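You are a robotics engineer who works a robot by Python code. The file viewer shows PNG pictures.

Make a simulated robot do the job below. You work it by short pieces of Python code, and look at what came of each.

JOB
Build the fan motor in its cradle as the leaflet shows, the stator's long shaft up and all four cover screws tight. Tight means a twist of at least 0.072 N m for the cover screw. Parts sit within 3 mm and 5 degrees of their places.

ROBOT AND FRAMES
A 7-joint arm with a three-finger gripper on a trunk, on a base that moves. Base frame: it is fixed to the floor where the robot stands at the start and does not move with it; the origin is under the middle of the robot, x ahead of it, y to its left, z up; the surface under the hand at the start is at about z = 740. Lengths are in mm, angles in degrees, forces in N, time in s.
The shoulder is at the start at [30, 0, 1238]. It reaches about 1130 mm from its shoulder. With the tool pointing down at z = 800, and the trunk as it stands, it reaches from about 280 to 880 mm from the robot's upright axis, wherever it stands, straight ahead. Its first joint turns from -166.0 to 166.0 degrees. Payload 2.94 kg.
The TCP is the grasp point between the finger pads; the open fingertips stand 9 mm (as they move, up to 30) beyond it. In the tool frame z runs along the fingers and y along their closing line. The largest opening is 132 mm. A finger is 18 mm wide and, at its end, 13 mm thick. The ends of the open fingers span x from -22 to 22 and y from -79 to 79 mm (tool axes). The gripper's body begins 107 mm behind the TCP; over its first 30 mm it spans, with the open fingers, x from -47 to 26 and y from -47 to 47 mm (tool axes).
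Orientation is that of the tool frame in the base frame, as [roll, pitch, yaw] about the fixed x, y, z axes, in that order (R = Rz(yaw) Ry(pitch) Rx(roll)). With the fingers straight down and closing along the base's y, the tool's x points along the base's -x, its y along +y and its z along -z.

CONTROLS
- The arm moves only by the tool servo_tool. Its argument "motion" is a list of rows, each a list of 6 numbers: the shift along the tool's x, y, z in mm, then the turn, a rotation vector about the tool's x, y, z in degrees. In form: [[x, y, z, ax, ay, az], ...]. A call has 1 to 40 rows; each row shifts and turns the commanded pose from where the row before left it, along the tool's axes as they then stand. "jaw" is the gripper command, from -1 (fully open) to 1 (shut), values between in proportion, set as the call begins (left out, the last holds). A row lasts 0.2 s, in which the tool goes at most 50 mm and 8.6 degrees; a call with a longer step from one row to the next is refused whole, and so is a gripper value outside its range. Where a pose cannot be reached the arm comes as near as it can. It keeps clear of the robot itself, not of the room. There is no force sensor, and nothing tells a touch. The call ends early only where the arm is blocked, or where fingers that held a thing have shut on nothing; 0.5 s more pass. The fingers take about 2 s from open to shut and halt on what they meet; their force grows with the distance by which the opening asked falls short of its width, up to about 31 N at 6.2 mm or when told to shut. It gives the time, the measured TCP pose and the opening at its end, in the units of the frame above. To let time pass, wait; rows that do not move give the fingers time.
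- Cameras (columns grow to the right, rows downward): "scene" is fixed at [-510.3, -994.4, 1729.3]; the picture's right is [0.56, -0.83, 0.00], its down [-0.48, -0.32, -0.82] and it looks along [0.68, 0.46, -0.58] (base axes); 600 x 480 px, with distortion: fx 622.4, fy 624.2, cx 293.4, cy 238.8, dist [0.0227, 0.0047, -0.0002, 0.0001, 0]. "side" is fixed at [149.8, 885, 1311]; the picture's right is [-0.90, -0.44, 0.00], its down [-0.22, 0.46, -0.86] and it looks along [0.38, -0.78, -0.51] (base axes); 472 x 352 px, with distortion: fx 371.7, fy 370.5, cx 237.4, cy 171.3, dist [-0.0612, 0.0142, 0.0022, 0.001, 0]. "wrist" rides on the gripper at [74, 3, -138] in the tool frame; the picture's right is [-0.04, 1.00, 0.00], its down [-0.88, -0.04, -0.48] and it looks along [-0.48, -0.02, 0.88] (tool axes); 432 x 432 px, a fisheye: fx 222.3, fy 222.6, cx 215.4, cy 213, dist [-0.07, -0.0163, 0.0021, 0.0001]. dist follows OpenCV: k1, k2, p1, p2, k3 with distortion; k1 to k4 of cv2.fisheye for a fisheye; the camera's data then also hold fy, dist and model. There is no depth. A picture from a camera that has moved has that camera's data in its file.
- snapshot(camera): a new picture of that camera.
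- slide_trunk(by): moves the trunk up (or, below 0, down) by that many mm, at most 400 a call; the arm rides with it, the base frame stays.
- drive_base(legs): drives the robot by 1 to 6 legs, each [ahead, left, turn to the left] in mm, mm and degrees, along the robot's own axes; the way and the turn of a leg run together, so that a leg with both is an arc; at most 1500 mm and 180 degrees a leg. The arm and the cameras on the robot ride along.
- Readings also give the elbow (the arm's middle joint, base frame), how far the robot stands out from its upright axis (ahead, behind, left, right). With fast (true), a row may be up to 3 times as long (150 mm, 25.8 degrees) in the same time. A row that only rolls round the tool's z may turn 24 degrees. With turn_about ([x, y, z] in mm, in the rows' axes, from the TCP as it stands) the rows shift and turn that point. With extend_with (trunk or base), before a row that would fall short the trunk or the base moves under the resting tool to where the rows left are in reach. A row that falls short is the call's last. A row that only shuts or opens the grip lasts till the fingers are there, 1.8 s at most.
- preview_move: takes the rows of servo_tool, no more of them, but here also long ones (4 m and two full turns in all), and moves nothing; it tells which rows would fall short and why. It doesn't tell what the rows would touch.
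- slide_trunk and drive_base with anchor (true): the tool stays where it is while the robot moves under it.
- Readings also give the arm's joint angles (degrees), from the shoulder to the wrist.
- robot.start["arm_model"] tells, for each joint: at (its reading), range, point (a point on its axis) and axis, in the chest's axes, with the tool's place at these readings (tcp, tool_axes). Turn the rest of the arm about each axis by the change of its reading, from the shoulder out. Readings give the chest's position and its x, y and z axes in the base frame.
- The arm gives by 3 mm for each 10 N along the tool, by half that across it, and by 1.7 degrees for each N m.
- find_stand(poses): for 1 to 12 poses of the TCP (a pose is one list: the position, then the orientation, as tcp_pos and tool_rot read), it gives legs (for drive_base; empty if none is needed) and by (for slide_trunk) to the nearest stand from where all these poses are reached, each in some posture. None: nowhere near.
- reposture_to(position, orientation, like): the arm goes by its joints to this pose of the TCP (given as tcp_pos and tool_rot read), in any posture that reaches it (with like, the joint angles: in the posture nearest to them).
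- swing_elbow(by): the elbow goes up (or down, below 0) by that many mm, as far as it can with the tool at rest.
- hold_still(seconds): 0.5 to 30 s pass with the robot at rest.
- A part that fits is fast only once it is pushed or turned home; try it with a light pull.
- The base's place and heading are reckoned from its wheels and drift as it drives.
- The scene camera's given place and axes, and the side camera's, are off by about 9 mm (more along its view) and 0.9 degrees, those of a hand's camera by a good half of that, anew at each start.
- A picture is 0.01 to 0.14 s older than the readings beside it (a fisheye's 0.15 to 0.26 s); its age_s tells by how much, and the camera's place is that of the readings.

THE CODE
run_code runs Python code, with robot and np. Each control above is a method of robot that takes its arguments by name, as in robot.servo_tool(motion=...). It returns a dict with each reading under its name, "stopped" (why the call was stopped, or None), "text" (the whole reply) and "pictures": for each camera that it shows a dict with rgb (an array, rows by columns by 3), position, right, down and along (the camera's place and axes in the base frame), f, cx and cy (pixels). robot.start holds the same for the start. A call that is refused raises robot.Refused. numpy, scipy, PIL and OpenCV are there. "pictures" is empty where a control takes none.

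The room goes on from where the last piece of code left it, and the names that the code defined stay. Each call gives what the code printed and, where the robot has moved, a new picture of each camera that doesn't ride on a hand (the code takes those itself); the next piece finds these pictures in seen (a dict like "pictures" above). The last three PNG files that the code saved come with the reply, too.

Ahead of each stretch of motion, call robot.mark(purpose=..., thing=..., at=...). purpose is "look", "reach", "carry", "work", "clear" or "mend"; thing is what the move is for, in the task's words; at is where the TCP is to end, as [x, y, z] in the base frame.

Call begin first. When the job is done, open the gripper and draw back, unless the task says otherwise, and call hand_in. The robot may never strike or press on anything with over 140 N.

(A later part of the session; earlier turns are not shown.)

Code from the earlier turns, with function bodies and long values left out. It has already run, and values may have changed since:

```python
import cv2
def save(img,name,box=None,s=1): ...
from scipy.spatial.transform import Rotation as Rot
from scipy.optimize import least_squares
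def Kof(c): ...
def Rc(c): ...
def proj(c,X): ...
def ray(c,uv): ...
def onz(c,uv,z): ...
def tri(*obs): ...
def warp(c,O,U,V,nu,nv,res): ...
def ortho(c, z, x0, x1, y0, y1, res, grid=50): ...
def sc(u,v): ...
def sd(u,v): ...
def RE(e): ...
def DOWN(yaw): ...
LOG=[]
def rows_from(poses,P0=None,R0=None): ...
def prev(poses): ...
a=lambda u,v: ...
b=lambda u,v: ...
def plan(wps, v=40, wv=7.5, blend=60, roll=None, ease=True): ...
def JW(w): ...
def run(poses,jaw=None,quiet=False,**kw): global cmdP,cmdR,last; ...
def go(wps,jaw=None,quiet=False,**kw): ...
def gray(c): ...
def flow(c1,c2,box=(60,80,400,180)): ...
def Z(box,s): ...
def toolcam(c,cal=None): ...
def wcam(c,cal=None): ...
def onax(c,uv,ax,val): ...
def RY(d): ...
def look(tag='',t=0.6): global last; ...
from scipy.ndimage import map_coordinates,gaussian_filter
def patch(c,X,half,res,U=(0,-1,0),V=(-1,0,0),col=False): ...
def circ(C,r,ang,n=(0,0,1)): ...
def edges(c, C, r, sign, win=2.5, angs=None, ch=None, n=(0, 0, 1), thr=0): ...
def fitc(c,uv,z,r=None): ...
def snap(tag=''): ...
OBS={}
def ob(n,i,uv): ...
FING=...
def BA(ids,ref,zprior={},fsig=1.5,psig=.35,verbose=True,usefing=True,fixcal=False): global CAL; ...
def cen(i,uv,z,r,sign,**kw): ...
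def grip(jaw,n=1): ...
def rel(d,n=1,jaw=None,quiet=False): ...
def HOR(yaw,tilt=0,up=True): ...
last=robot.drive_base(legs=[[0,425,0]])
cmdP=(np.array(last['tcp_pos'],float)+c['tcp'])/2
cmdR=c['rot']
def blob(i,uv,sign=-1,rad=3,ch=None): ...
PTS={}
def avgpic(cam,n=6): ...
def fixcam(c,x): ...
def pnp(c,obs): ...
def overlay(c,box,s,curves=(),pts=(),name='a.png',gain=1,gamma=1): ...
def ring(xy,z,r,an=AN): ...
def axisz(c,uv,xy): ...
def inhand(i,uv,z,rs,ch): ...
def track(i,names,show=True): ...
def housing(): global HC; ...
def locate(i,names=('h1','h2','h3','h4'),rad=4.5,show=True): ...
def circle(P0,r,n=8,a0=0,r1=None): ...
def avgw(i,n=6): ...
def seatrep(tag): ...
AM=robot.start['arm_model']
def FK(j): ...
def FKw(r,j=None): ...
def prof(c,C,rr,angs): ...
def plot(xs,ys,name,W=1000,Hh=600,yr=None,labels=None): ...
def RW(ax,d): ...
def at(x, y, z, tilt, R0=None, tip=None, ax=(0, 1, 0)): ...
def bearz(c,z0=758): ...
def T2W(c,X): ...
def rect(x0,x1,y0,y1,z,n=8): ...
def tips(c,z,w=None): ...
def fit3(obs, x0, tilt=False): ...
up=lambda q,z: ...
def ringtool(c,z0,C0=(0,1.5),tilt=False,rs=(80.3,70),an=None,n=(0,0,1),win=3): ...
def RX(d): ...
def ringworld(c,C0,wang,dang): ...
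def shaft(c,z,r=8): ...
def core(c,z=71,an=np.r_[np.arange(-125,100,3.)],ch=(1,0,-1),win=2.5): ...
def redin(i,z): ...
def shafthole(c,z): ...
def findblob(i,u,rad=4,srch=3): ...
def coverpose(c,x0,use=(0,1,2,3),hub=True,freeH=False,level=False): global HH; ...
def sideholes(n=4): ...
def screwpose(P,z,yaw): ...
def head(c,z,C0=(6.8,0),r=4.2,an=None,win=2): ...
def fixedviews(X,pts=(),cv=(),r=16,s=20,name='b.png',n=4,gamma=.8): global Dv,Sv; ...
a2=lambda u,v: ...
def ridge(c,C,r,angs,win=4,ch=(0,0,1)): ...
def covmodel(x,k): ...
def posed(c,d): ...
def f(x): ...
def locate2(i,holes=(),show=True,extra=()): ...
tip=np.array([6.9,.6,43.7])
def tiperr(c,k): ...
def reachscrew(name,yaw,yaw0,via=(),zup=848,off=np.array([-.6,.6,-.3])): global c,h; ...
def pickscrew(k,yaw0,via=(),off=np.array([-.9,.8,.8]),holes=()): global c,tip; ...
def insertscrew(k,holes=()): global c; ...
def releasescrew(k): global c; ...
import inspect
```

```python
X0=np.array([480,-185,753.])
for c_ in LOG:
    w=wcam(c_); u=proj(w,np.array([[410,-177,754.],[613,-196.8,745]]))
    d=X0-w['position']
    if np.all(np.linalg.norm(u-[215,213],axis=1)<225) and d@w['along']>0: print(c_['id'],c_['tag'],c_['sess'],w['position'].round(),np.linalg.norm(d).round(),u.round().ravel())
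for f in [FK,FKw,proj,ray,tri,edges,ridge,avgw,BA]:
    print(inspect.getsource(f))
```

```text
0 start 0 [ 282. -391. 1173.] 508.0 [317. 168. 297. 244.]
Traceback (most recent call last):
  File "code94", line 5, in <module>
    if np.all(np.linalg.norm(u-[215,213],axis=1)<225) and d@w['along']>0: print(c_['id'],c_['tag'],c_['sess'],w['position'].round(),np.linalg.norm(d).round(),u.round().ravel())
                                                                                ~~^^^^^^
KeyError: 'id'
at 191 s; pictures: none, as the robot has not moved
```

```python
for i_,c_ in enumerate(LOG):
    w=wcam(c_); u=proj(w,np.array([[410,-177,754.],[613,-196.8,745]]))
    d=X0-w['position']
    if np.any(np.linalg.norm(u-[215,213],axis=1)<225) and d@w['along']>0: print(i_,c_.get('tag'),c_['sess'],w['position'].round(),np.linalg.norm(d).round(),u.round().ravel())
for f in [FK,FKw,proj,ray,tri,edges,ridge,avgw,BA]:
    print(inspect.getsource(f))
```

```text
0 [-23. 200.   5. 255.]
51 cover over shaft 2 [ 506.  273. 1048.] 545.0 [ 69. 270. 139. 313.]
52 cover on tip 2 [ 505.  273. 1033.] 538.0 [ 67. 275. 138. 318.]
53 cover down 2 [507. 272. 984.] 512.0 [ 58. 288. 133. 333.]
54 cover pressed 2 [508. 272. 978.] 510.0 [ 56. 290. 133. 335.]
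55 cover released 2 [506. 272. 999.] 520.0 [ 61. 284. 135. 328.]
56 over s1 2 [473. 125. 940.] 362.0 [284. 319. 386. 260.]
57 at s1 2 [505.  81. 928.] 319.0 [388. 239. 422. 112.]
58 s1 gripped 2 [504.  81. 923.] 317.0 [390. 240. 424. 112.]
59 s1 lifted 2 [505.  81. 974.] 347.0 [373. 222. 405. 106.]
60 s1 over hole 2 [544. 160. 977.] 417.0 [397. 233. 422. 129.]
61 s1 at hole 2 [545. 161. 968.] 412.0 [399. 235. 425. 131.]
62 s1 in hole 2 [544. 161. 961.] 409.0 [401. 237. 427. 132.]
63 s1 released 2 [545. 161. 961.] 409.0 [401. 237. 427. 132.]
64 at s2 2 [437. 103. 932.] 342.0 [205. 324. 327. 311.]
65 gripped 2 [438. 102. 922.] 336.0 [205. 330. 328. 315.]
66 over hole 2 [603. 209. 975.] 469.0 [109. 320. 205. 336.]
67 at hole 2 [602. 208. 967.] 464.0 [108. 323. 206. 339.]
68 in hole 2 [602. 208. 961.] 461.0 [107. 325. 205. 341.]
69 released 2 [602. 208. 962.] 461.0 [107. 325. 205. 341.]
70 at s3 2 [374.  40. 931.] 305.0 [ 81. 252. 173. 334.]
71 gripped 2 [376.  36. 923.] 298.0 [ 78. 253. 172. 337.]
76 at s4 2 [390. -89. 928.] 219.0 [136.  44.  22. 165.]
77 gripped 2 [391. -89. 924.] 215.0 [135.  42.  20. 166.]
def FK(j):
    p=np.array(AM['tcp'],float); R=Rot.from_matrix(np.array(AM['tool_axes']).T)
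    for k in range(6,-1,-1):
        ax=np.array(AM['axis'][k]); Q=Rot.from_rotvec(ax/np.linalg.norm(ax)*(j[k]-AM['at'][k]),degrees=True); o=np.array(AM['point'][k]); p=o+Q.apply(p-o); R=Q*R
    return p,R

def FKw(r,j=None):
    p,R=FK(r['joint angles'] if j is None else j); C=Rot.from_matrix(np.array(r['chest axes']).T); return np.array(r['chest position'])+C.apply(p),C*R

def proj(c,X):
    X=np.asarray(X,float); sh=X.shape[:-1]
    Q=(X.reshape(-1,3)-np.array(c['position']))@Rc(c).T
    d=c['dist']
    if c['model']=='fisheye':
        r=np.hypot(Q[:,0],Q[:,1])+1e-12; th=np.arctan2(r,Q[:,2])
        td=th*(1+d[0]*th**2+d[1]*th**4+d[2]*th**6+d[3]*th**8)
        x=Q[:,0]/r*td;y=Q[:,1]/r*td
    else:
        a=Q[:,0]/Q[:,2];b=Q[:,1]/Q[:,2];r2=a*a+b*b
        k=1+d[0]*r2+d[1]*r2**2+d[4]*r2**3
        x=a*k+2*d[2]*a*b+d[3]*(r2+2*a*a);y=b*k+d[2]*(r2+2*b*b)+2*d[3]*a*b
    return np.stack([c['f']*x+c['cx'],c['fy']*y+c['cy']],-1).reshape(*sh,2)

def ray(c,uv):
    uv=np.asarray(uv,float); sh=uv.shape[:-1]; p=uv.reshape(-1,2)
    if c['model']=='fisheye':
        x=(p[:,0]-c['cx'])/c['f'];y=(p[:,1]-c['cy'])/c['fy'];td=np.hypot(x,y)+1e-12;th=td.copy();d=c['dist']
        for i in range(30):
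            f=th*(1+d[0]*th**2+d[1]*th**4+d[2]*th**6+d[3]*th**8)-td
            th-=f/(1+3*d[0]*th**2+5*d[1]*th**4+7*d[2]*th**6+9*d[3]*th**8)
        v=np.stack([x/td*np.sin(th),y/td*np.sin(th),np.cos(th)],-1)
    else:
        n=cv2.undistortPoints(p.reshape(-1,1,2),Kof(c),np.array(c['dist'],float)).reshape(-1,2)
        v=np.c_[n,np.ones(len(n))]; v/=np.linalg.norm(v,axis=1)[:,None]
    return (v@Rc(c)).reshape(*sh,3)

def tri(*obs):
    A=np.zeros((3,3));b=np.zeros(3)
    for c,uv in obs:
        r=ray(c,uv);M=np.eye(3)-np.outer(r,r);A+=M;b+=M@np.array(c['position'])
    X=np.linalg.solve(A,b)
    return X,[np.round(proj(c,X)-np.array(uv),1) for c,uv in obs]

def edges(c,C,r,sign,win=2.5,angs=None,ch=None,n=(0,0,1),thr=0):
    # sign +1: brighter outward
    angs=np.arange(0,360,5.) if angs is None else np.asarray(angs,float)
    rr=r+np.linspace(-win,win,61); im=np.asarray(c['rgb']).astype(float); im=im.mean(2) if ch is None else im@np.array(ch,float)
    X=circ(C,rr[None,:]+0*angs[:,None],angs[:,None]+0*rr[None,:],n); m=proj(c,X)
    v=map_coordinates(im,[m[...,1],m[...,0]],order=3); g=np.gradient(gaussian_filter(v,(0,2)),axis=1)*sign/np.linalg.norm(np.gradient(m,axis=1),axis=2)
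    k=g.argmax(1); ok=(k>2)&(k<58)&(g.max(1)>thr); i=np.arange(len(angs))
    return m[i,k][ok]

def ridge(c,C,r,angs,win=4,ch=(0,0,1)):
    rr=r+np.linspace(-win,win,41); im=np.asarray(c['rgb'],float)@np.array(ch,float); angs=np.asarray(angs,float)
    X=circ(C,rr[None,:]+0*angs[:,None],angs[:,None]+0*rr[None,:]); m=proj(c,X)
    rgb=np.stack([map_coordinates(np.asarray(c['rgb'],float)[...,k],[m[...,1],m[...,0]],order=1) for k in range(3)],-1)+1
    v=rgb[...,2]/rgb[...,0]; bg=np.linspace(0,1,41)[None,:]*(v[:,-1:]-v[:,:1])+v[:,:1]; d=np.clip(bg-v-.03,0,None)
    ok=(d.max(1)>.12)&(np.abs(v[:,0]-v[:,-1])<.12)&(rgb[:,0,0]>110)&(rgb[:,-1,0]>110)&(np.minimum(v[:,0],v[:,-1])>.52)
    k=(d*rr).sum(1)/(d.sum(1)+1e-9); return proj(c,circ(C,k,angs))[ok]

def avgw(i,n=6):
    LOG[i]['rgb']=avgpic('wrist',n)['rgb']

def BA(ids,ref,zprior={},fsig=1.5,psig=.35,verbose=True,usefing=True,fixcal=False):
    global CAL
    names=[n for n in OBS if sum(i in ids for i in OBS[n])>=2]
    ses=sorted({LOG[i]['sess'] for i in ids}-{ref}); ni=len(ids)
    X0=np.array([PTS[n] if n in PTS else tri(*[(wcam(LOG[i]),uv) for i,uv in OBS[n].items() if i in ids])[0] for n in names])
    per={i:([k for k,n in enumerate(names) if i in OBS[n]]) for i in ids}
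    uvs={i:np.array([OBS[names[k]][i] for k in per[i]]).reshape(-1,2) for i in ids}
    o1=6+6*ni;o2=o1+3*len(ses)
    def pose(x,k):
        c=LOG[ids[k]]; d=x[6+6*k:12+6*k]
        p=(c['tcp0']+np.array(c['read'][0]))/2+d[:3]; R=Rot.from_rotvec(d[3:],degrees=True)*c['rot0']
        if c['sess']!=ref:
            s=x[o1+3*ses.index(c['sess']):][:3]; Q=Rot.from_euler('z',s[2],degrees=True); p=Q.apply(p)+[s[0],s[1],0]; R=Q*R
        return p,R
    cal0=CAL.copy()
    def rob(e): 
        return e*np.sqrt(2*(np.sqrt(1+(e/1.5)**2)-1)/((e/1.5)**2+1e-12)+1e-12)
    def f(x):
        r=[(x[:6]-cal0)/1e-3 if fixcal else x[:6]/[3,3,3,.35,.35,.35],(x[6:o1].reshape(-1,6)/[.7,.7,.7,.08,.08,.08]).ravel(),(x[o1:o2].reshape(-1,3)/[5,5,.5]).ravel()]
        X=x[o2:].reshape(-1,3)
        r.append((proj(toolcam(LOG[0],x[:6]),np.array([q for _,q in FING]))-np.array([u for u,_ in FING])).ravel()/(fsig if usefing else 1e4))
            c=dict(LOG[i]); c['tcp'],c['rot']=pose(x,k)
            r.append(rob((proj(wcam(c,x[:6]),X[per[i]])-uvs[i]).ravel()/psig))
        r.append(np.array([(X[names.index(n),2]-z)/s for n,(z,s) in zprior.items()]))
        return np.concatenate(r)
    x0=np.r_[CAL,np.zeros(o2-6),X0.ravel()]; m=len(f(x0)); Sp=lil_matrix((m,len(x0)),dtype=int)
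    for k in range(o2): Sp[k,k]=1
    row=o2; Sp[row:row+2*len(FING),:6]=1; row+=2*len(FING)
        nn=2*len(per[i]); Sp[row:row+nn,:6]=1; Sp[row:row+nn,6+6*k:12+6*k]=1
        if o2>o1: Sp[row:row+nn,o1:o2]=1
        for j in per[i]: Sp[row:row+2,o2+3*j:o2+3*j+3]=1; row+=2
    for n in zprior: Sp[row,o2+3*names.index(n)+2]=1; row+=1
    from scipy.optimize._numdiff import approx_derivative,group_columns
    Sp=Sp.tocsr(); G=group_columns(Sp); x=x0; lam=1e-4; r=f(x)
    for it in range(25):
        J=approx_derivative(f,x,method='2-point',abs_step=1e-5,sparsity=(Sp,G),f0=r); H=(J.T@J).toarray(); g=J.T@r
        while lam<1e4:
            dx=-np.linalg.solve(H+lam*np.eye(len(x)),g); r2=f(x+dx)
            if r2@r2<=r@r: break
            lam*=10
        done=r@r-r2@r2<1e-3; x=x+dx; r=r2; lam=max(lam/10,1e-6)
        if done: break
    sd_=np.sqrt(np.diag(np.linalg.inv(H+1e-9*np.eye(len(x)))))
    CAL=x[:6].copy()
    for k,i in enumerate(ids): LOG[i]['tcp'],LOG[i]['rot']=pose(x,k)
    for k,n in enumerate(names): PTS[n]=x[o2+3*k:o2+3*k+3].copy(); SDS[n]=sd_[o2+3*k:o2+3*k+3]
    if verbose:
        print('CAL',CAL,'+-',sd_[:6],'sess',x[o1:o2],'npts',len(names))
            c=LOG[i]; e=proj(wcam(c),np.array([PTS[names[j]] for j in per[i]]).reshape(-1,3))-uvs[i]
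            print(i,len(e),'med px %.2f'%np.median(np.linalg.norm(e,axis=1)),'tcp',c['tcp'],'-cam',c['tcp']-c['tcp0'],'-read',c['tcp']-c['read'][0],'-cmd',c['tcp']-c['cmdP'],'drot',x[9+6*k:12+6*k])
at 191 s; pictures: none, as the robot has not moved
```

```python
def topview(c,x0,x1,y0,y1,z,s=4,grid=20):
    xs=np.arange(x0,x1,1/s); ys=np.arange(y1,y0,-1/s); X=np.stack(np.broadcast_arrays(xs[None,:],ys[:,None],np.float64(z)),-1)
    m=proj(c,X).astype(np.float32); im=cv2.remap(np.asarray(c['rgb']).astype(np.uint8),m[...,0],m[...,1],cv2.INTER_CUBIC)
    for x in np.arange(np.ceil(x0/grid)*grid,x1,grid):
        cv2.putText(im,str(int(x)),(int((x-x0)*s)-12,10),0,.35,(255,255,255),1)
        for y in np.arange(np.ceil(y0/grid)*grid,y1,grid): cv2.circle(im,(int((x-x0)*s),int((y1-y)*s)),1,(255,255,255),-1)
    for y in np.arange(np.ceil(y0/grid)*grid,y1,grid): cv2.putText(im,str(int(y)),(0,int((y1-y)*s)+4),0,.35,(255,255,255),1)
    return im
save(np.vstack([topview(wcam(LOG[i]),340,640,-220,-150,753) for i in (76,70,64,57)]),'a.png')
save(topview(wcam(LOG[76]),280,700,-300,50,738,2.8),'b.png')
save(topview(wcam(LOG[64]),280,700,-400,-50,738,2.8),'c.png')
```

```text
at 191 s; pictures: a.png, b.png, c.png
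```

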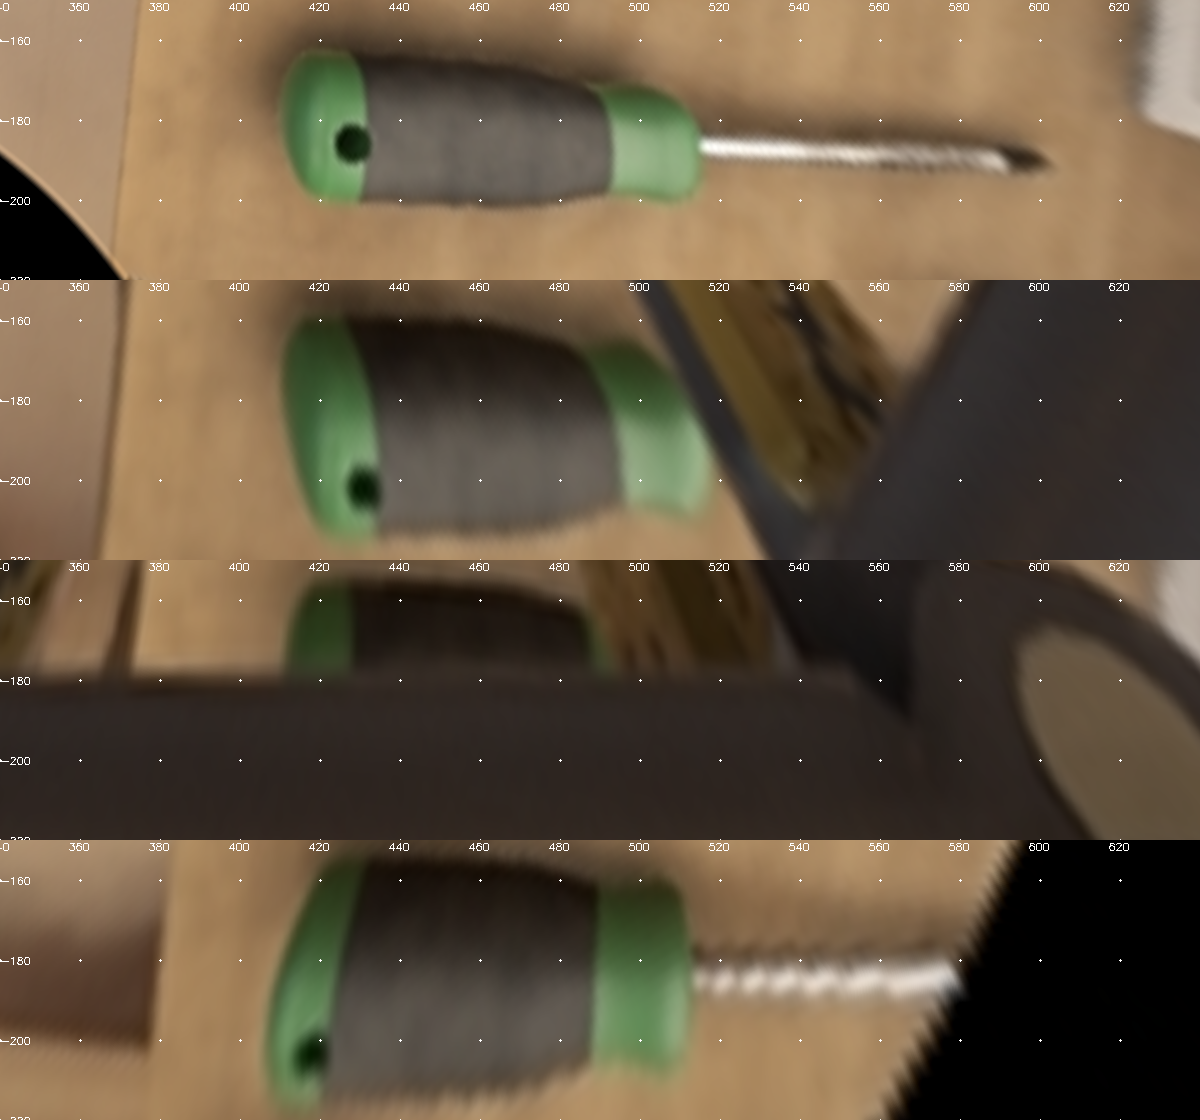

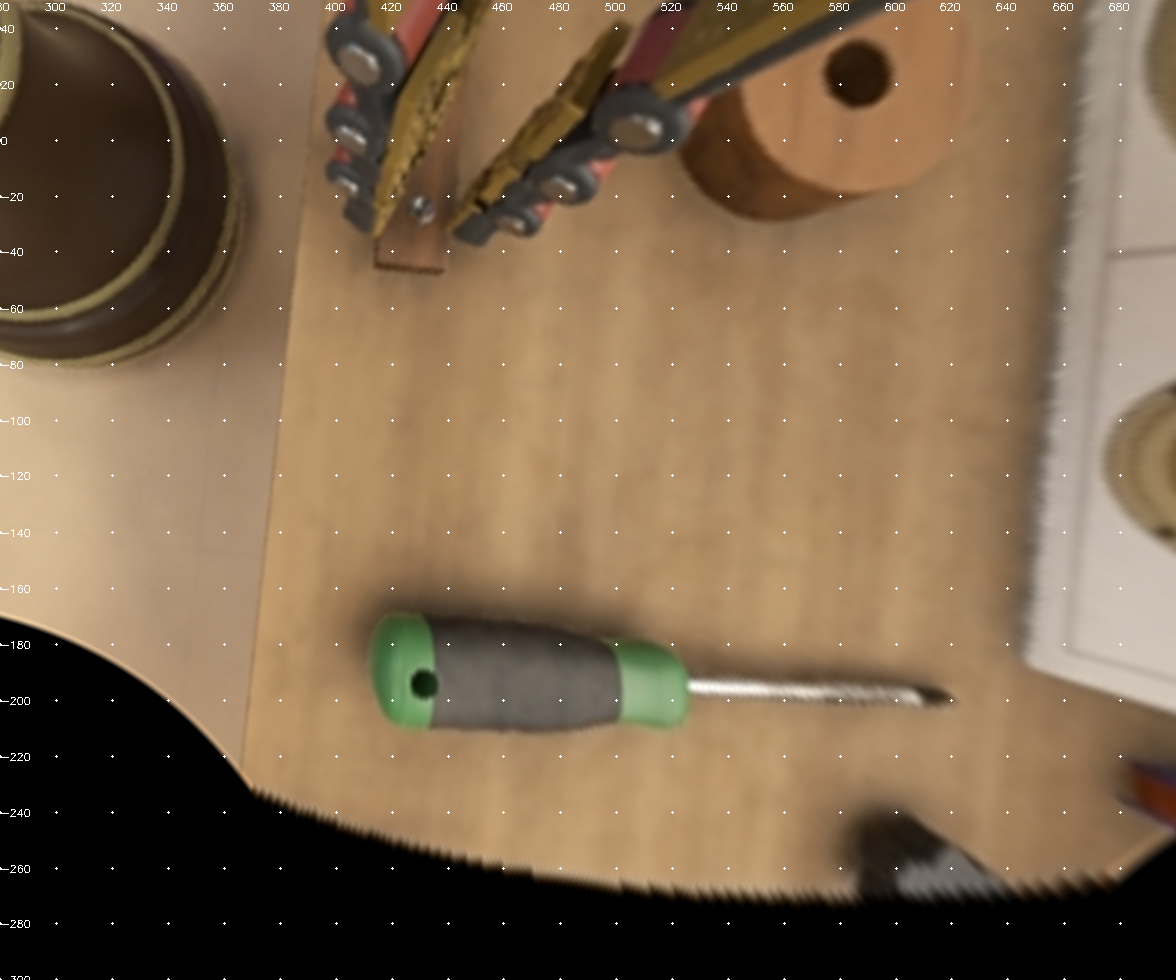

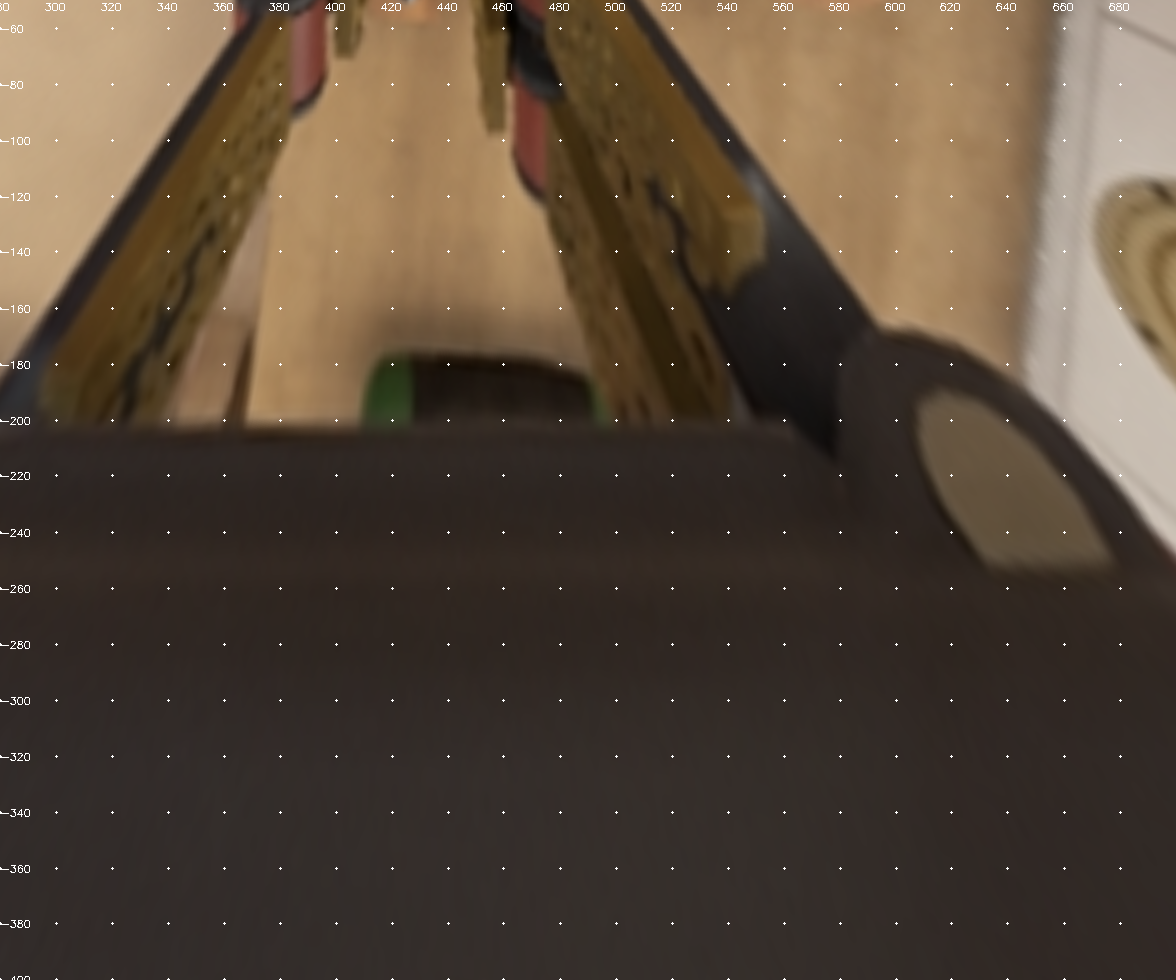

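```python
print(FING)
def sdaxis(q):
    d=np.array([np.cos(np.radians(q[3]))*np.cos(np.radians(q[4])),np.sin(np.radians(q[3]))*np.cos(np.radians(q[4])),-np.sin(np.radians(q[4]))]); return np.array(q[:3]),d
ST=np.array([10,16,24,32,40,48,56,64,72,80,88,95.])
PR=np.array([16,16.3,16,16,16,15.8,15.5,14.8,13.8,12.5,12.3,12.3])
def sil(c,P,d,s,r,side):
    C=P+np.outer(s,d); v=C-c['position']; vp=v-np.outer(v@d,d); D=np.linalg.norm(vp,axis=1)[:,None]; e=vp/D; n=np.cross(d,e)*side; r=np.asarray(r,float).reshape(-1,1)
    return C+r*(n*np.sqrt(1-(r/D)**2)-e*r/D)
def siledges(c,P,d,s,r,side,win=4):
    dr=np.linspace(-win,win,41); M=np.stack([proj(c,sil(c,P,d,s,r+x,side)) for x in dr],1)
    rgb=np.stack([map_coordinates(np.asarray(c['rgb'],float)[...,k],[M[...,1],M[...,0]],order=3) for k in range(3)],-1)
    v=rgb[...,0]-rgb[...,1]*.8-rgb[...,2]*.2; g=np.gradient(gaussian_filter(v,(0,2)),axis=1); k=g.argmax(1); ok=(k>2)&(k<38)
    return M[np.arange(len(s)),k],ok
def raydist(c,uv,P,d):
    r=ray(c,uv); n=np.cross(r,d); n/=np.linalg.norm(n,axis=1)[:,None]; w=c['position']-P
    b_=r@d; s=((w@d)-b_*(r@w))/(1-b_**2); return n@w,s
SQ=np.array([410,-178,757,-6,3.3])
ims=[]
for i in (76,70,57,59,56,66,41,34):
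    w=wcam(LOG[i]); P,d=sdaxis(SQ); u=proj(w,P+d*100).astype(int); r=int(np.linalg.norm(proj(w,P)-proj(w,P+d*203))*.62)
    im=overlay(w,(u[0]-r,u[1]-r,u[0]+r,u[1]+r),400.01/(2*r),[sil(w,P,d,ST,PR,1),sil(w,P,d,ST,PR,-1),P+np.outer([0,105,130,160,203],d)],name=None); ims.append(im)
save(np.vstack([np.hstack(ims[:4]),np.hstack(ims[4:])]),'a.png')
print({k:(v,OBS.get(k)) for k,v in PTS.items() if 'sd' in k})
```

```text
[((129.08333333333331, 199.25), [9, -66, 9]), ((302.5833333333333, 176.25), [22, 66, 9]), ((297.9166666666667, 206.25), [-4, 66, 9]), ((133.25, 217.08333333333334), [-9, -66, 9]), ((299.0833333333333, 196.25), [4, 66, 9]), ((295.4166666666667, 223.75), [-22, 66, 9])]
{'sdtip': (array([ 613.09, -196.79,  744.88]), {11: array([355.3, 239.7]), 13: array([ 16.9, 169.3]), 41: array([330.1, 230.5]), 56: array([386.1, 260.1])})}
at 191 s; pictures: a.png
```

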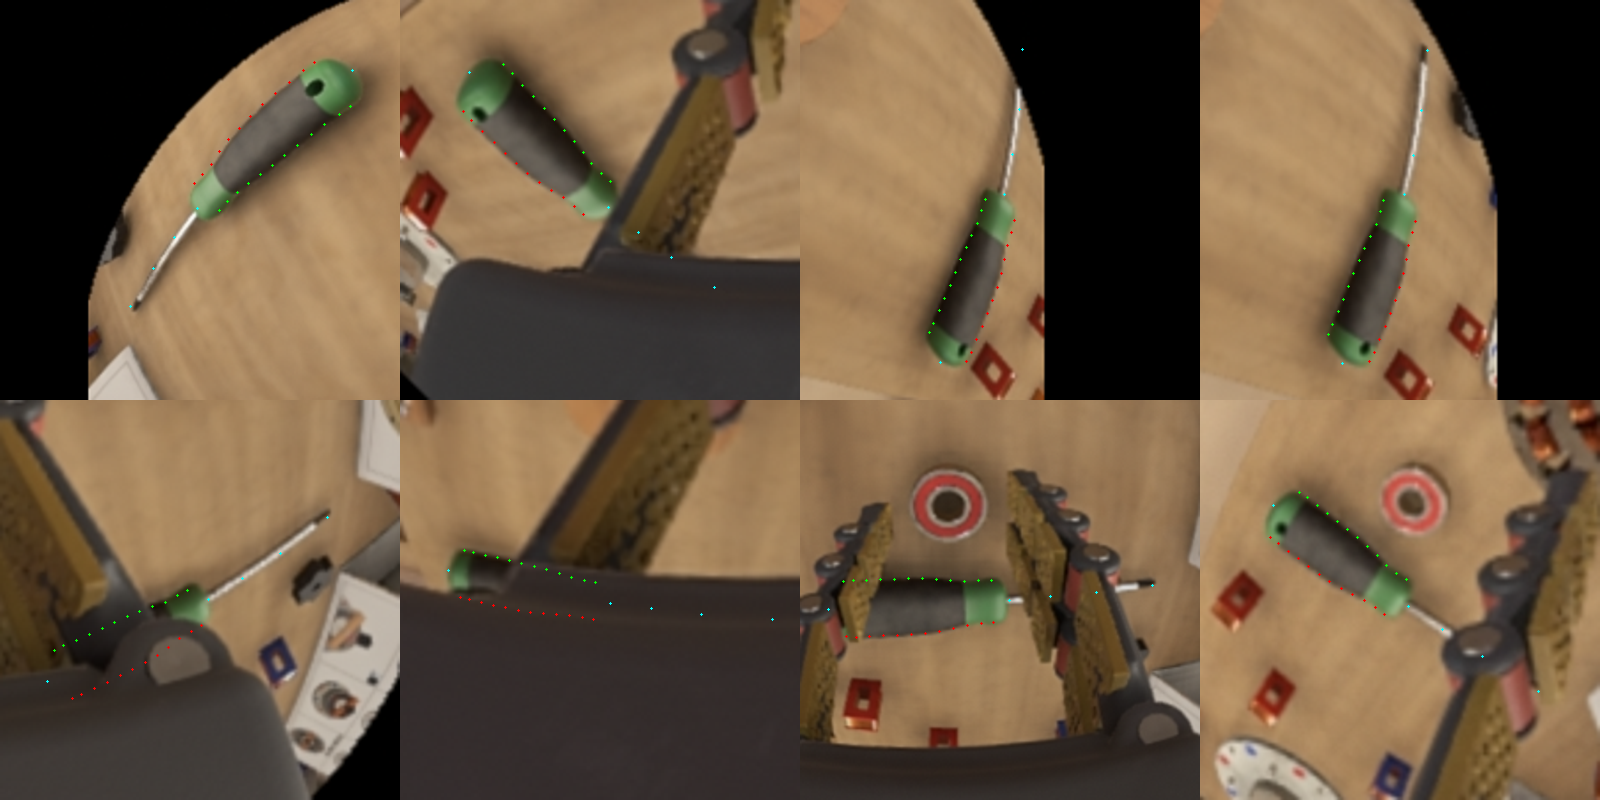

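```python
views={76:(0,200),77:(0,200),70:(0,90),57:(20,200),59:(20,200),41:(30,200),34:(0,200)}
SS=np.arange(10,97,2.)
tipobs={41:(330.1,230.5),56:(386.1,260.1),76:tuple(proj(wcam(LOG[76]),[602.5,-190.5,753]))}
for it in range(3):
    P,d=sdaxis(SQ); E=[]
    for i,(s0,s1) in views.items():
        w=wcam(LOG[i]); s=SS[(SS>=s0)&(SS<=s1)]
        for side in (1,-1):
            m,ok=siledges(w,P,d,s,np.interp(s,ST,PR),side,win=4 if it==0 else 3); E.append((w,m[ok],i,side))
    def f(x):
        P,d=sdaxis(np.r_[410,x[:4]]); r=[]
        for w,m,i,side in E:
            a,s=raydist(w,m,P,d); r.append(np.abs(a)-np.interp(s,ST,x[5:]))
        for i,u in tipobs.items(): r.append((proj(wcam(LOG[i]),P+d*x[4])-u)*3)
        return np.concatenate(r)
    s_=least_squares(f,np.r_[SQ[1:],203,PR],loss='soft_l1',f_scale=.5); SQ[1:]=s_.x[:4]; SL=s_.x[4]; PR=s_.x[5:]
    print(SQ,SL,PR,np.median(np.abs(s_.fun)),s_.fun[-6:])
P,d=sdaxis(SQ); print('bottom',P[2]+ST*d[2]-PR,'tip',P+d*SL)
for w,m,i,side in E:
    a,s=raydist(w,m,P,d); print(i,side,np.median(np.abs(a)-np.interp(s,ST,PR)).round(2),end='; ')
w=wcam(LOG[76]); overlay(w,(10,25,150,175),8,[sil(w,P,d,ST,PR,1),sil(w,P,d,ST,PR,-1),P+np.outer([0,105,130,160,SL],d)],name='a.png')
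print([(i,c_['w']) for i,c_ in enumerate(LOG)])
```

```text
[ 410.   -179.78  755.47   -4.85    3.17] 204.69060735112407 [15.75 15.73 16.54 16.45 16.47 16.41 16.2  15.44 13.98 12.38 12.04 13.04] 0.6211887962066998 [ 0.03 -0.71 -0.23 -0.55 -1.44 -1.7 ]
[ 410.   -179.91  755.41   -4.68    3.07] 204.3956579691864 [15.84 15.8  16.32 16.4  16.39 16.42 16.28 15.36 13.98 12.48 12.04 13.1 ] 0.622340379151721 [ 0.02 -1.32 -0.26 -0.57 -1.24 -1.  ]
[ 410.   -179.92  755.4    -4.68    3.06] 204.3690687256539 [15.82 15.81 16.31 16.4  16.4  16.42 16.27 15.4  13.97 12.49 12.03 13.08] 0.5996443490125518 [ 0.02 -1.28 -0.25 -0.52 -1.27 -0.98]
bottom [739.04 738.74 737.81 737.29 736.86 736.42 736.14 736.58 737.59 738.64 738.67 737.25] tip [ 613.4  -196.57  744.49]
76 1 0.46; 76 -1 -1.23; 77 1 -0.45; 77 -1 -0.18; 70 1 -0.45; 70 -1 0.9; 57 1 1.48; 57 -1 -0.6; 59 1 0.61; 59 -1 -0.01; 41 1 -0.59; 41 -1 0.44; 34 1 -0.6; 34 -1 0.45; [(0, 131.9), (1, 131.9), (2, 131.9), (3, 66.0), (4, 66.0), (5, 66.0), (6, 52.0), (7, 52.0), (8, 52.0), (9, 52.0), (10, 34.3), (11, 34.3), (12, 34.3), (13, 34.3), (14, 34.3), (15, 34.3), (16, 34.3), (17, 34.3), (18, 34.3), (19, 34.3), (20, 34.3), (21, 34.3), (22, 43.9), (23, 15.7), (24, 100.5), (25, 100.8), (26, 121.4), (27, 35.7), (28, 14.0), (29, 14.0), (30, 14.0), (31, 13.7), (32, 14.1), (33, 25.6), (34, 34.4), (35, 34.4), (36, 15.7), (37, 15.7), (38, 15.7), (39, 15.7), (40, 54.5), (41, 54.5), (42, 39.3), (43, 39.3), (44, 39.3), (45, 39.3), (46, 39.3), (47, 38.7), (48, 67.6), (49, 67.6), (50, 50.2), (51, 50.2), (52, 50.2), (53, 50.2), (54, 50.2), (55, 61.7), (56, 25.9), (57, 15.9), (58, 8.7), (59, 8.7), (60, 8.7), (61, 8.7), (62, 8.7), (63, 13.4), (64, 17.1), (65, 8.8), (66, 8.8), (67, 8.8), (68, 8.8), (69, 13.1), (70, 17.0), (71, 8.6), (72, 8.6), (73, 8.6), (74,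 8.6), (75, 13.6), (76, 17.4), (77, 8.5), (78, 8.5), (79, 8.5), (80, 8.5), (81, 13.6)]
at 191 s; pictures: a.png
```

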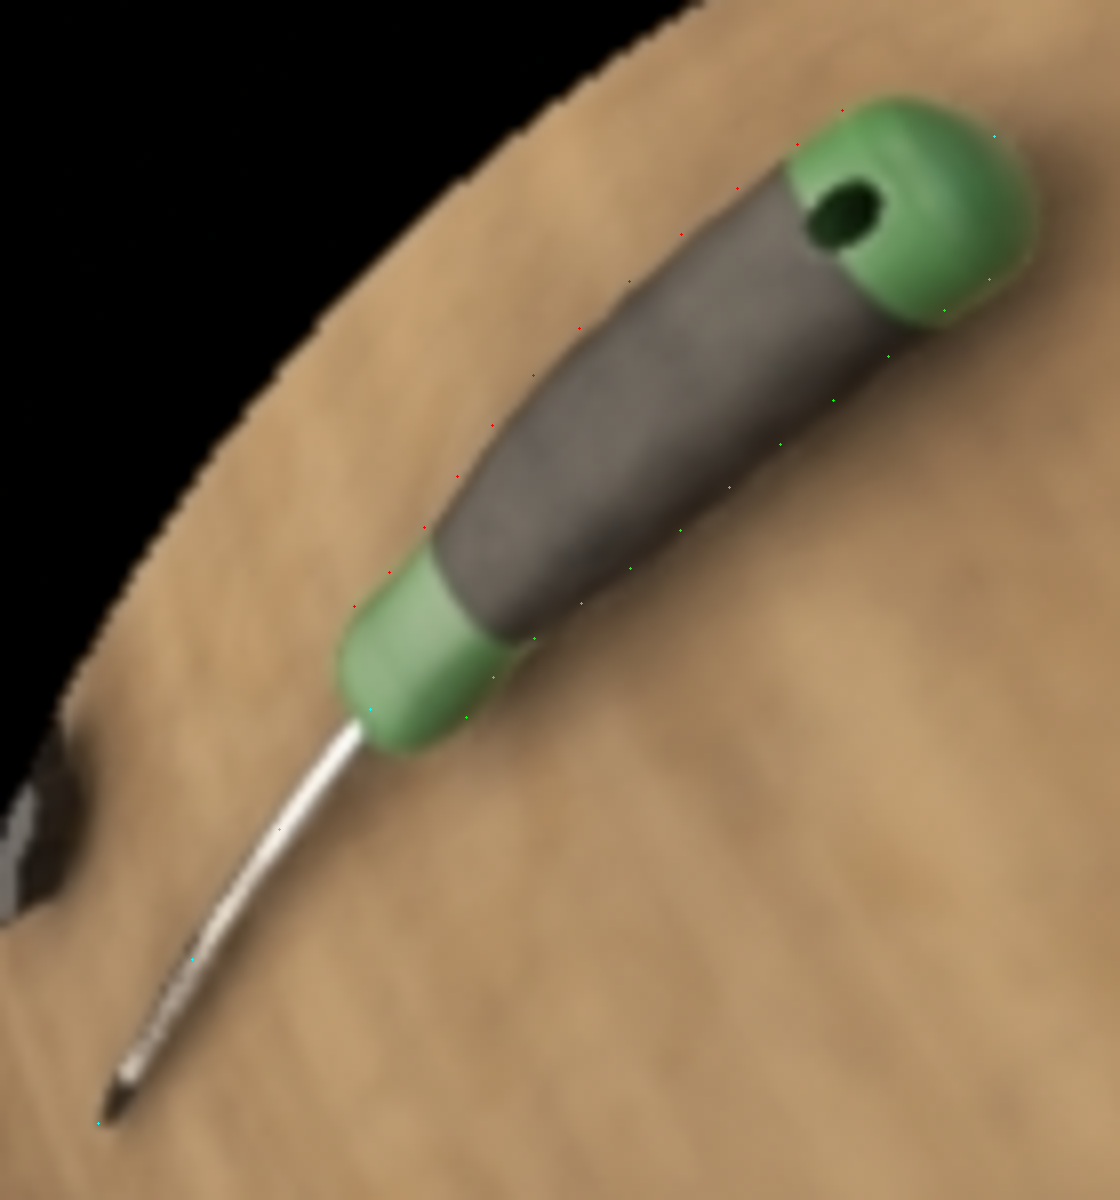

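```python
def sideview(c,x,y0=-70,y1=70,z0=-115,z1=45,s=4,grid=10):
    T=toolcam(c); ys=np.arange(y0,y1,1/s); zs=np.arange(z1,z0,-1/s); X=np.stack(np.broadcast_arrays(np.float64(x),ys[None,:],zs[:,None]),-1)
    m=proj(T,X).astype(np.float32); im=cv2.remap((255*(np.asarray(c['rgb'])/255)**.7).astype(np.uint8),m[...,0],m[...,1],cv2.INTER_CUBIC)
    for y in np.arange(np.ceil(y0/grid)*grid,y1,grid):
        cv2.putText(im,str(int(y)),(int((y-y0)*s)-10,10),0,.33,(255,255,255),1)
        for z in np.arange(np.ceil(z0/grid)*grid,z1,grid): cv2.circle(im,(int((y-y0)*s),int((z1-z)*s)),1,(255,255,255),-1)
    for z in np.arange(np.ceil(z0/grid)*grid,z1,grid): cv2.putText(im,str(int(z)),(0,int((z1-z)*s)+4),0,.35,(255,255,255),1)
    return im
save(np.hstack([np.hstack([sideview(LOG[i],9,-70,0,s=5),sideview(LOG[i],22,0,70,s=5)]) for i in (34,40)]),'a.png')
save(LOG[40]['rgb'],'b.png',s=2.5)
```

```text
at 191 s; pictures: a.png, b.png
```

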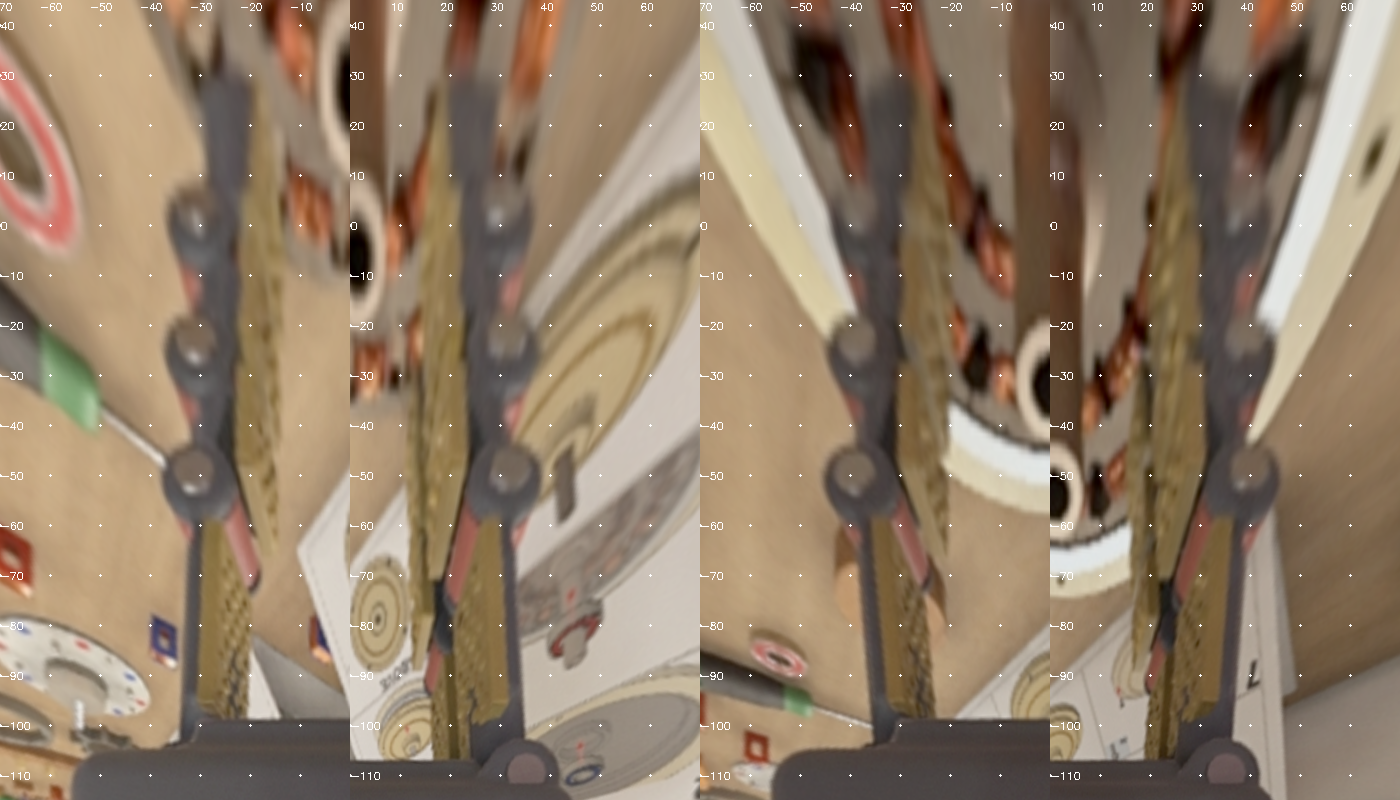

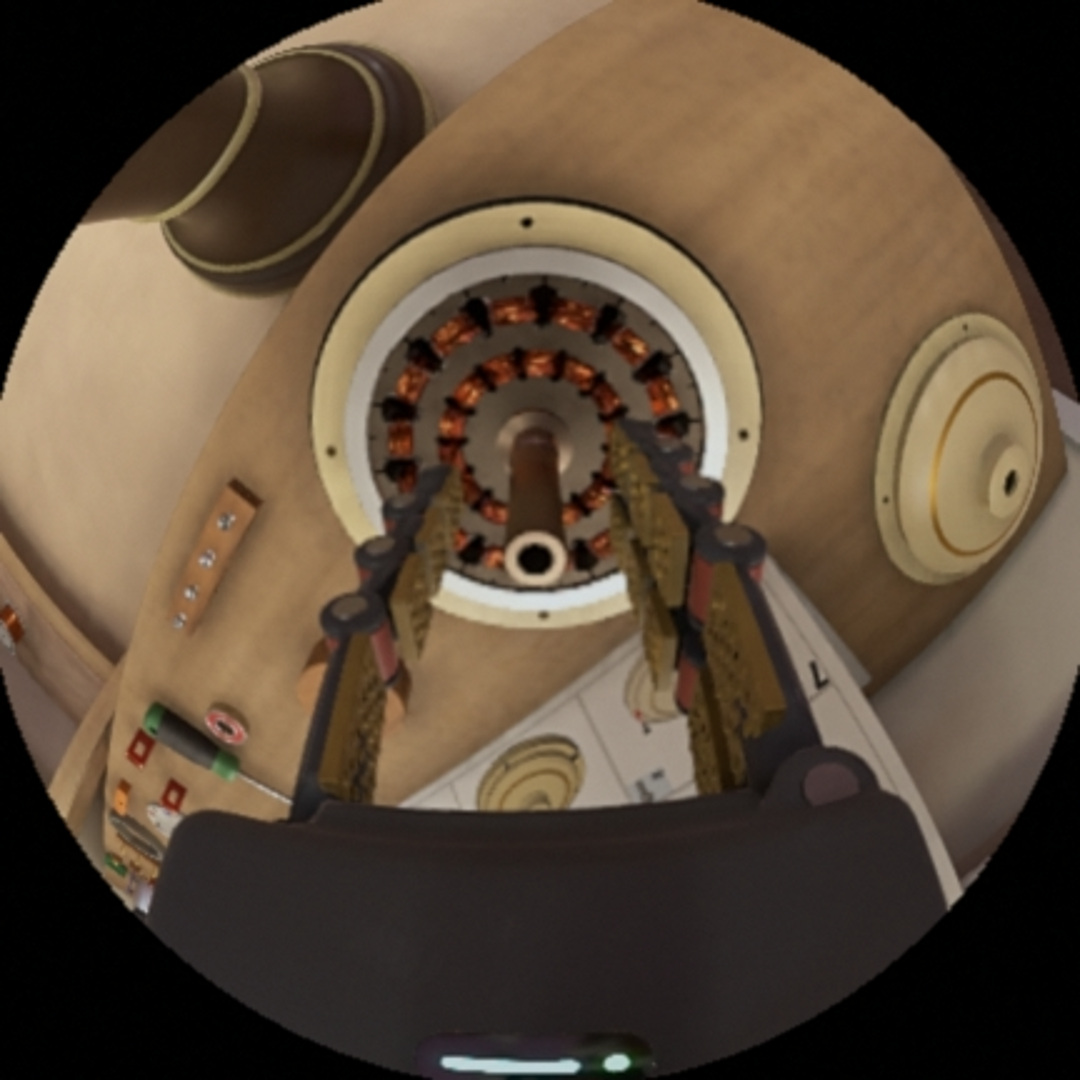

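```python
def toolR(heading,pitch,roll):
    # tool z along heading, pitched down; tool x up; roll>0 lifts the +y (two-finger) side
    R0=Rot.from_matrix(np.array([[0,0,1],[0,-1,0],[1,0,0]]).T)
    return Rot.from_euler('z',heading,degrees=True)*Rot.from_euler('y',pitch,degrees=True)*R0*Rot.from_euler('z',-roll,degrees=True)
RG=toolR(-4.7,4.5,15); print(RG.as_matrix().T)
P,d=sdaxis(SQ); PG=P+d*45; PG[2]=737.8+21; print(PG)
RNG=np.array(AM['range'])
def IK(p,R,j0,r=None,wt=(1,1,1,1,.3,.3,.3)):
    r=last if r is None else r
    def f(j):
        q,Q=FKw(r,j); return np.r_[q-p,(Q*R.inv()).as_rotvec(degrees=True)*5,(j-j0)*np.array(wt)*.02]
    s=least_squares(f,np.clip(j0,RNG[:,0]+.1,RNG[:,1]-.1),bounds=(RNG[:,0],RNG[:,1])); return s.x,np.abs(s.fun[:6]).max()
for j0 in ([68,65,55,60,118,85,0],[68,65,55,60,-118,85,0],[68,65,55,60,60,-85,160],[68,65,55,60,-60,-85,-160]):
    print(IK(PG,RG,np.array(j0,float)))
save(np.hstack([topview(wcam(LOG[i]),360,500,-290,-150,738,s=3.5) for i in (34,41,70)]),'a.png')
save(seen['side']['rgb'],'b.png',s=2.5)
```

```text
[[ 0.1   0.25  0.96]
 [-0.06 -0.96  0.26]
 [ 0.99 -0.08 -0.08]]
[ 454.79 -183.59  758.8 ]
(array([ 67.46,  63.67,  55.69,  61.02, 116.87,  85.74, -15.12]), np.float64(0.00016099886249776318))
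(array([  27.03,  100.11,  -10.39,  117.12, -164.  ,  113.31,  -10.01]), np.float64(186.1973188964799))
(array([ 67.45,  63.86,  55.32,  61.31, -63.1 , -85.8 , 164.78]), np.float64(0.001108509948831617))
(array([  68.47,   57.43,   95.  ,    6.76,  -69.87,  -78.53, -172.  ]), np.float64(16.0513731969154))
at 191 s; pictures: a.png, b.png
```

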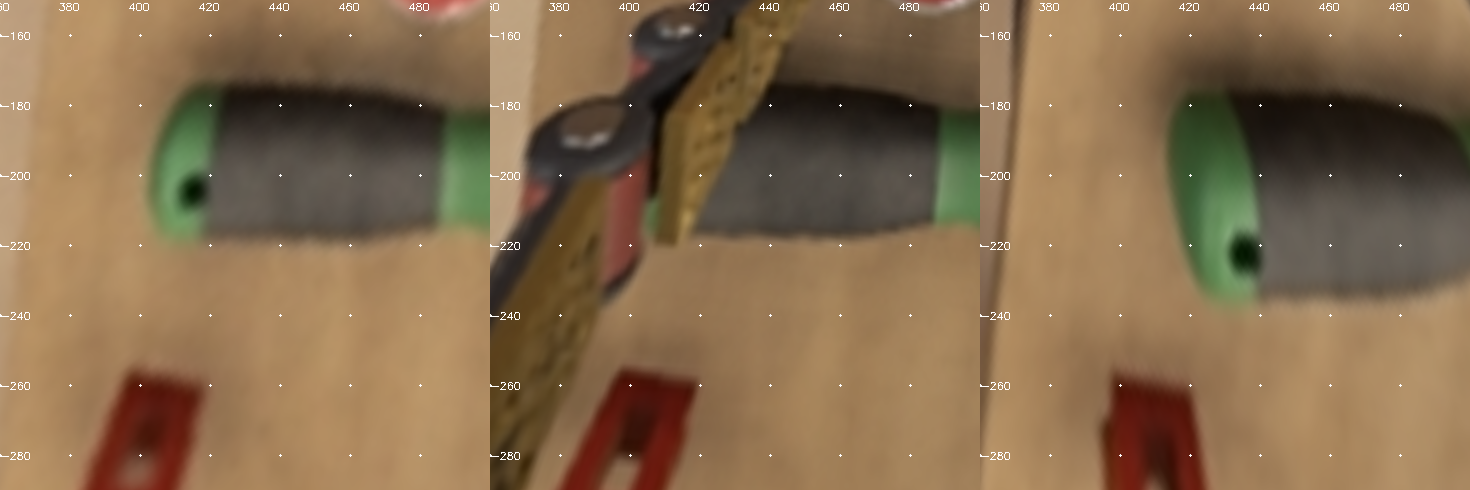

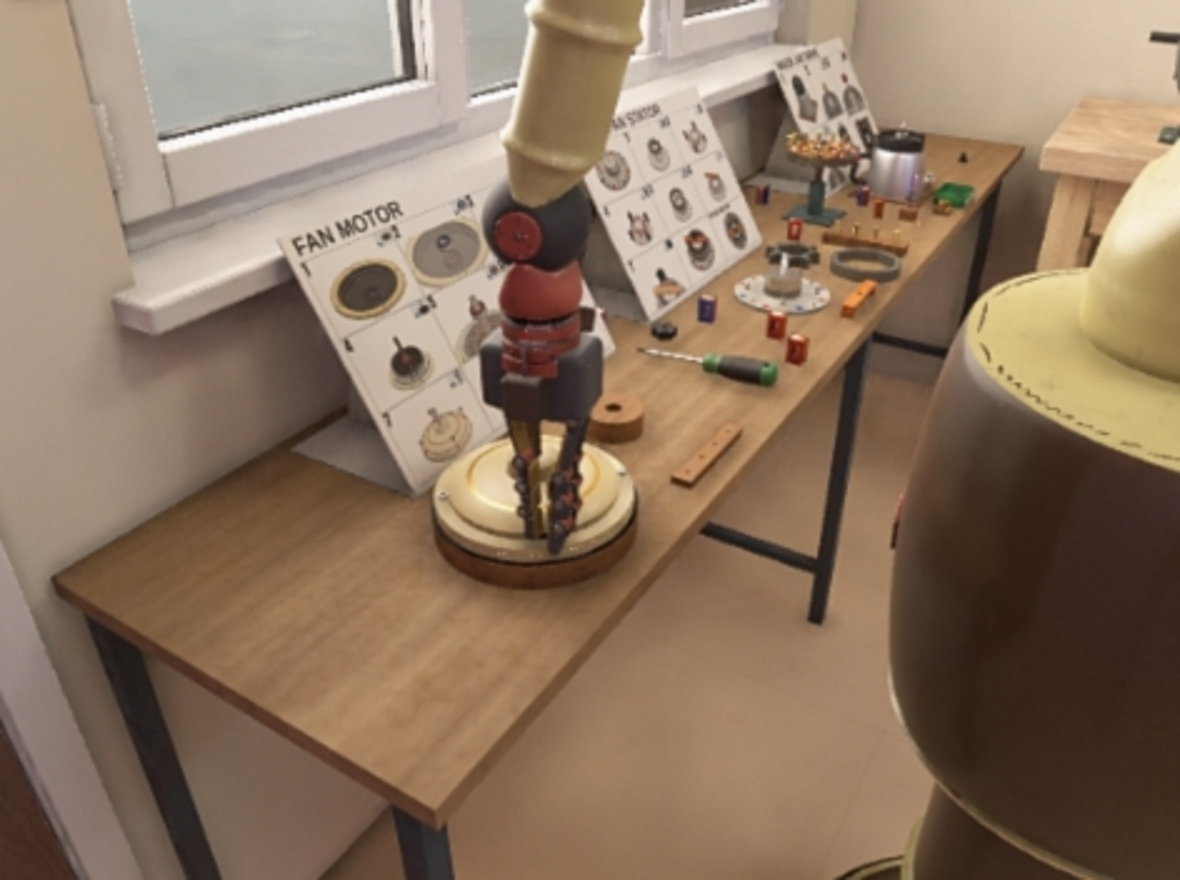

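```python
def jpath(ja,jb,A,B,n=8,ex=(1,1,1,1,1,1,1)):
    # waypoints along a joint-space line, bent so that the ends match the poses A and B
    ja=np.array(ja,float); jb=np.array(jb,float); out=[]
    pa,Ra=FKw(last,ja); pb,Rb=FKw(last,jb); ea=(A[1]*Ra.inv()).as_rotvec(); eb=(B[1]*Rb.inv()).as_rotvec()
    for t in np.linspace(0,1,n+1):
        j=ja+(jb-ja)*np.array([t+(e-1)*t*(t-1) for e in ex]); p,R=FKw(last,j)
        out.append((p+(A[0]-pa)*(1-t)+(B[0]-pb)*t,Rot.from_rotvec(ea*(1-t)+eb*t)*R))
    return out
A_=(cmdP+[0,0,45],cmdR); B_=(PG+[-12,1,50],RG)
ja,_=IK(*A_,np.array(last['joint angles'])); jb,_=IK(*B_,np.array([67,58,55,66,117,86,-15.])); print(ja,jb)
W=jpath(ja,jb,A_,B_,ex=(1,1.3,1,1,1.3,.7,1))
for p,R in W: print(p.round(),'wrist',(p-R.apply([0,0,268])).round(),'z',R.apply([0,0,1]))
ps=plan(W,v=42,wv=8,blend=25); print(len(ps)); print(prev(ps+[(PG,RG)]))
```

```text
[ -8.65  18.27  45.79  96.66   0.56  19.17 -89.05] [ 68.98  55.59  56.47  69.2  115.41  86.11 -15.92]
[493. 290. 866.] wrist [ 493.  290. 1134.] z [-0. -0. -1.]
[454. 237. 846.] wrist [ 506.  211. 1108.] z [-0.19  0.1  -0.98]
[422. 212. 835.] wrist [ 502.  130. 1077.] z [-0.3   0.31 -0.9 ]
[414. 202. 832.] wrist [ 481.   52. 1043.] z [-0.25  0.56 -0.79]
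[431. 186. 834.] wrist [ 443.  -20. 1005.] z [-0.04  0.77 -0.64]
[466. 143. 838.] wrist [391. -81. 965.] z [ 0.28  0.84 -0.47]
[497.  62. 838.] wrist [ 326. -127.  921.] z [ 0.64  0.71 -0.31]
[496. -53. 830.] wrist [ 253. -154.  876.] z [ 0.91  0.38 -0.17]
[ 443. -183.  809.] wrist [ 177. -161.  830.] z [ 0.99 -0.08 -0.08]
34
every row is in reach
at 191 s; pictures: scene, side
```

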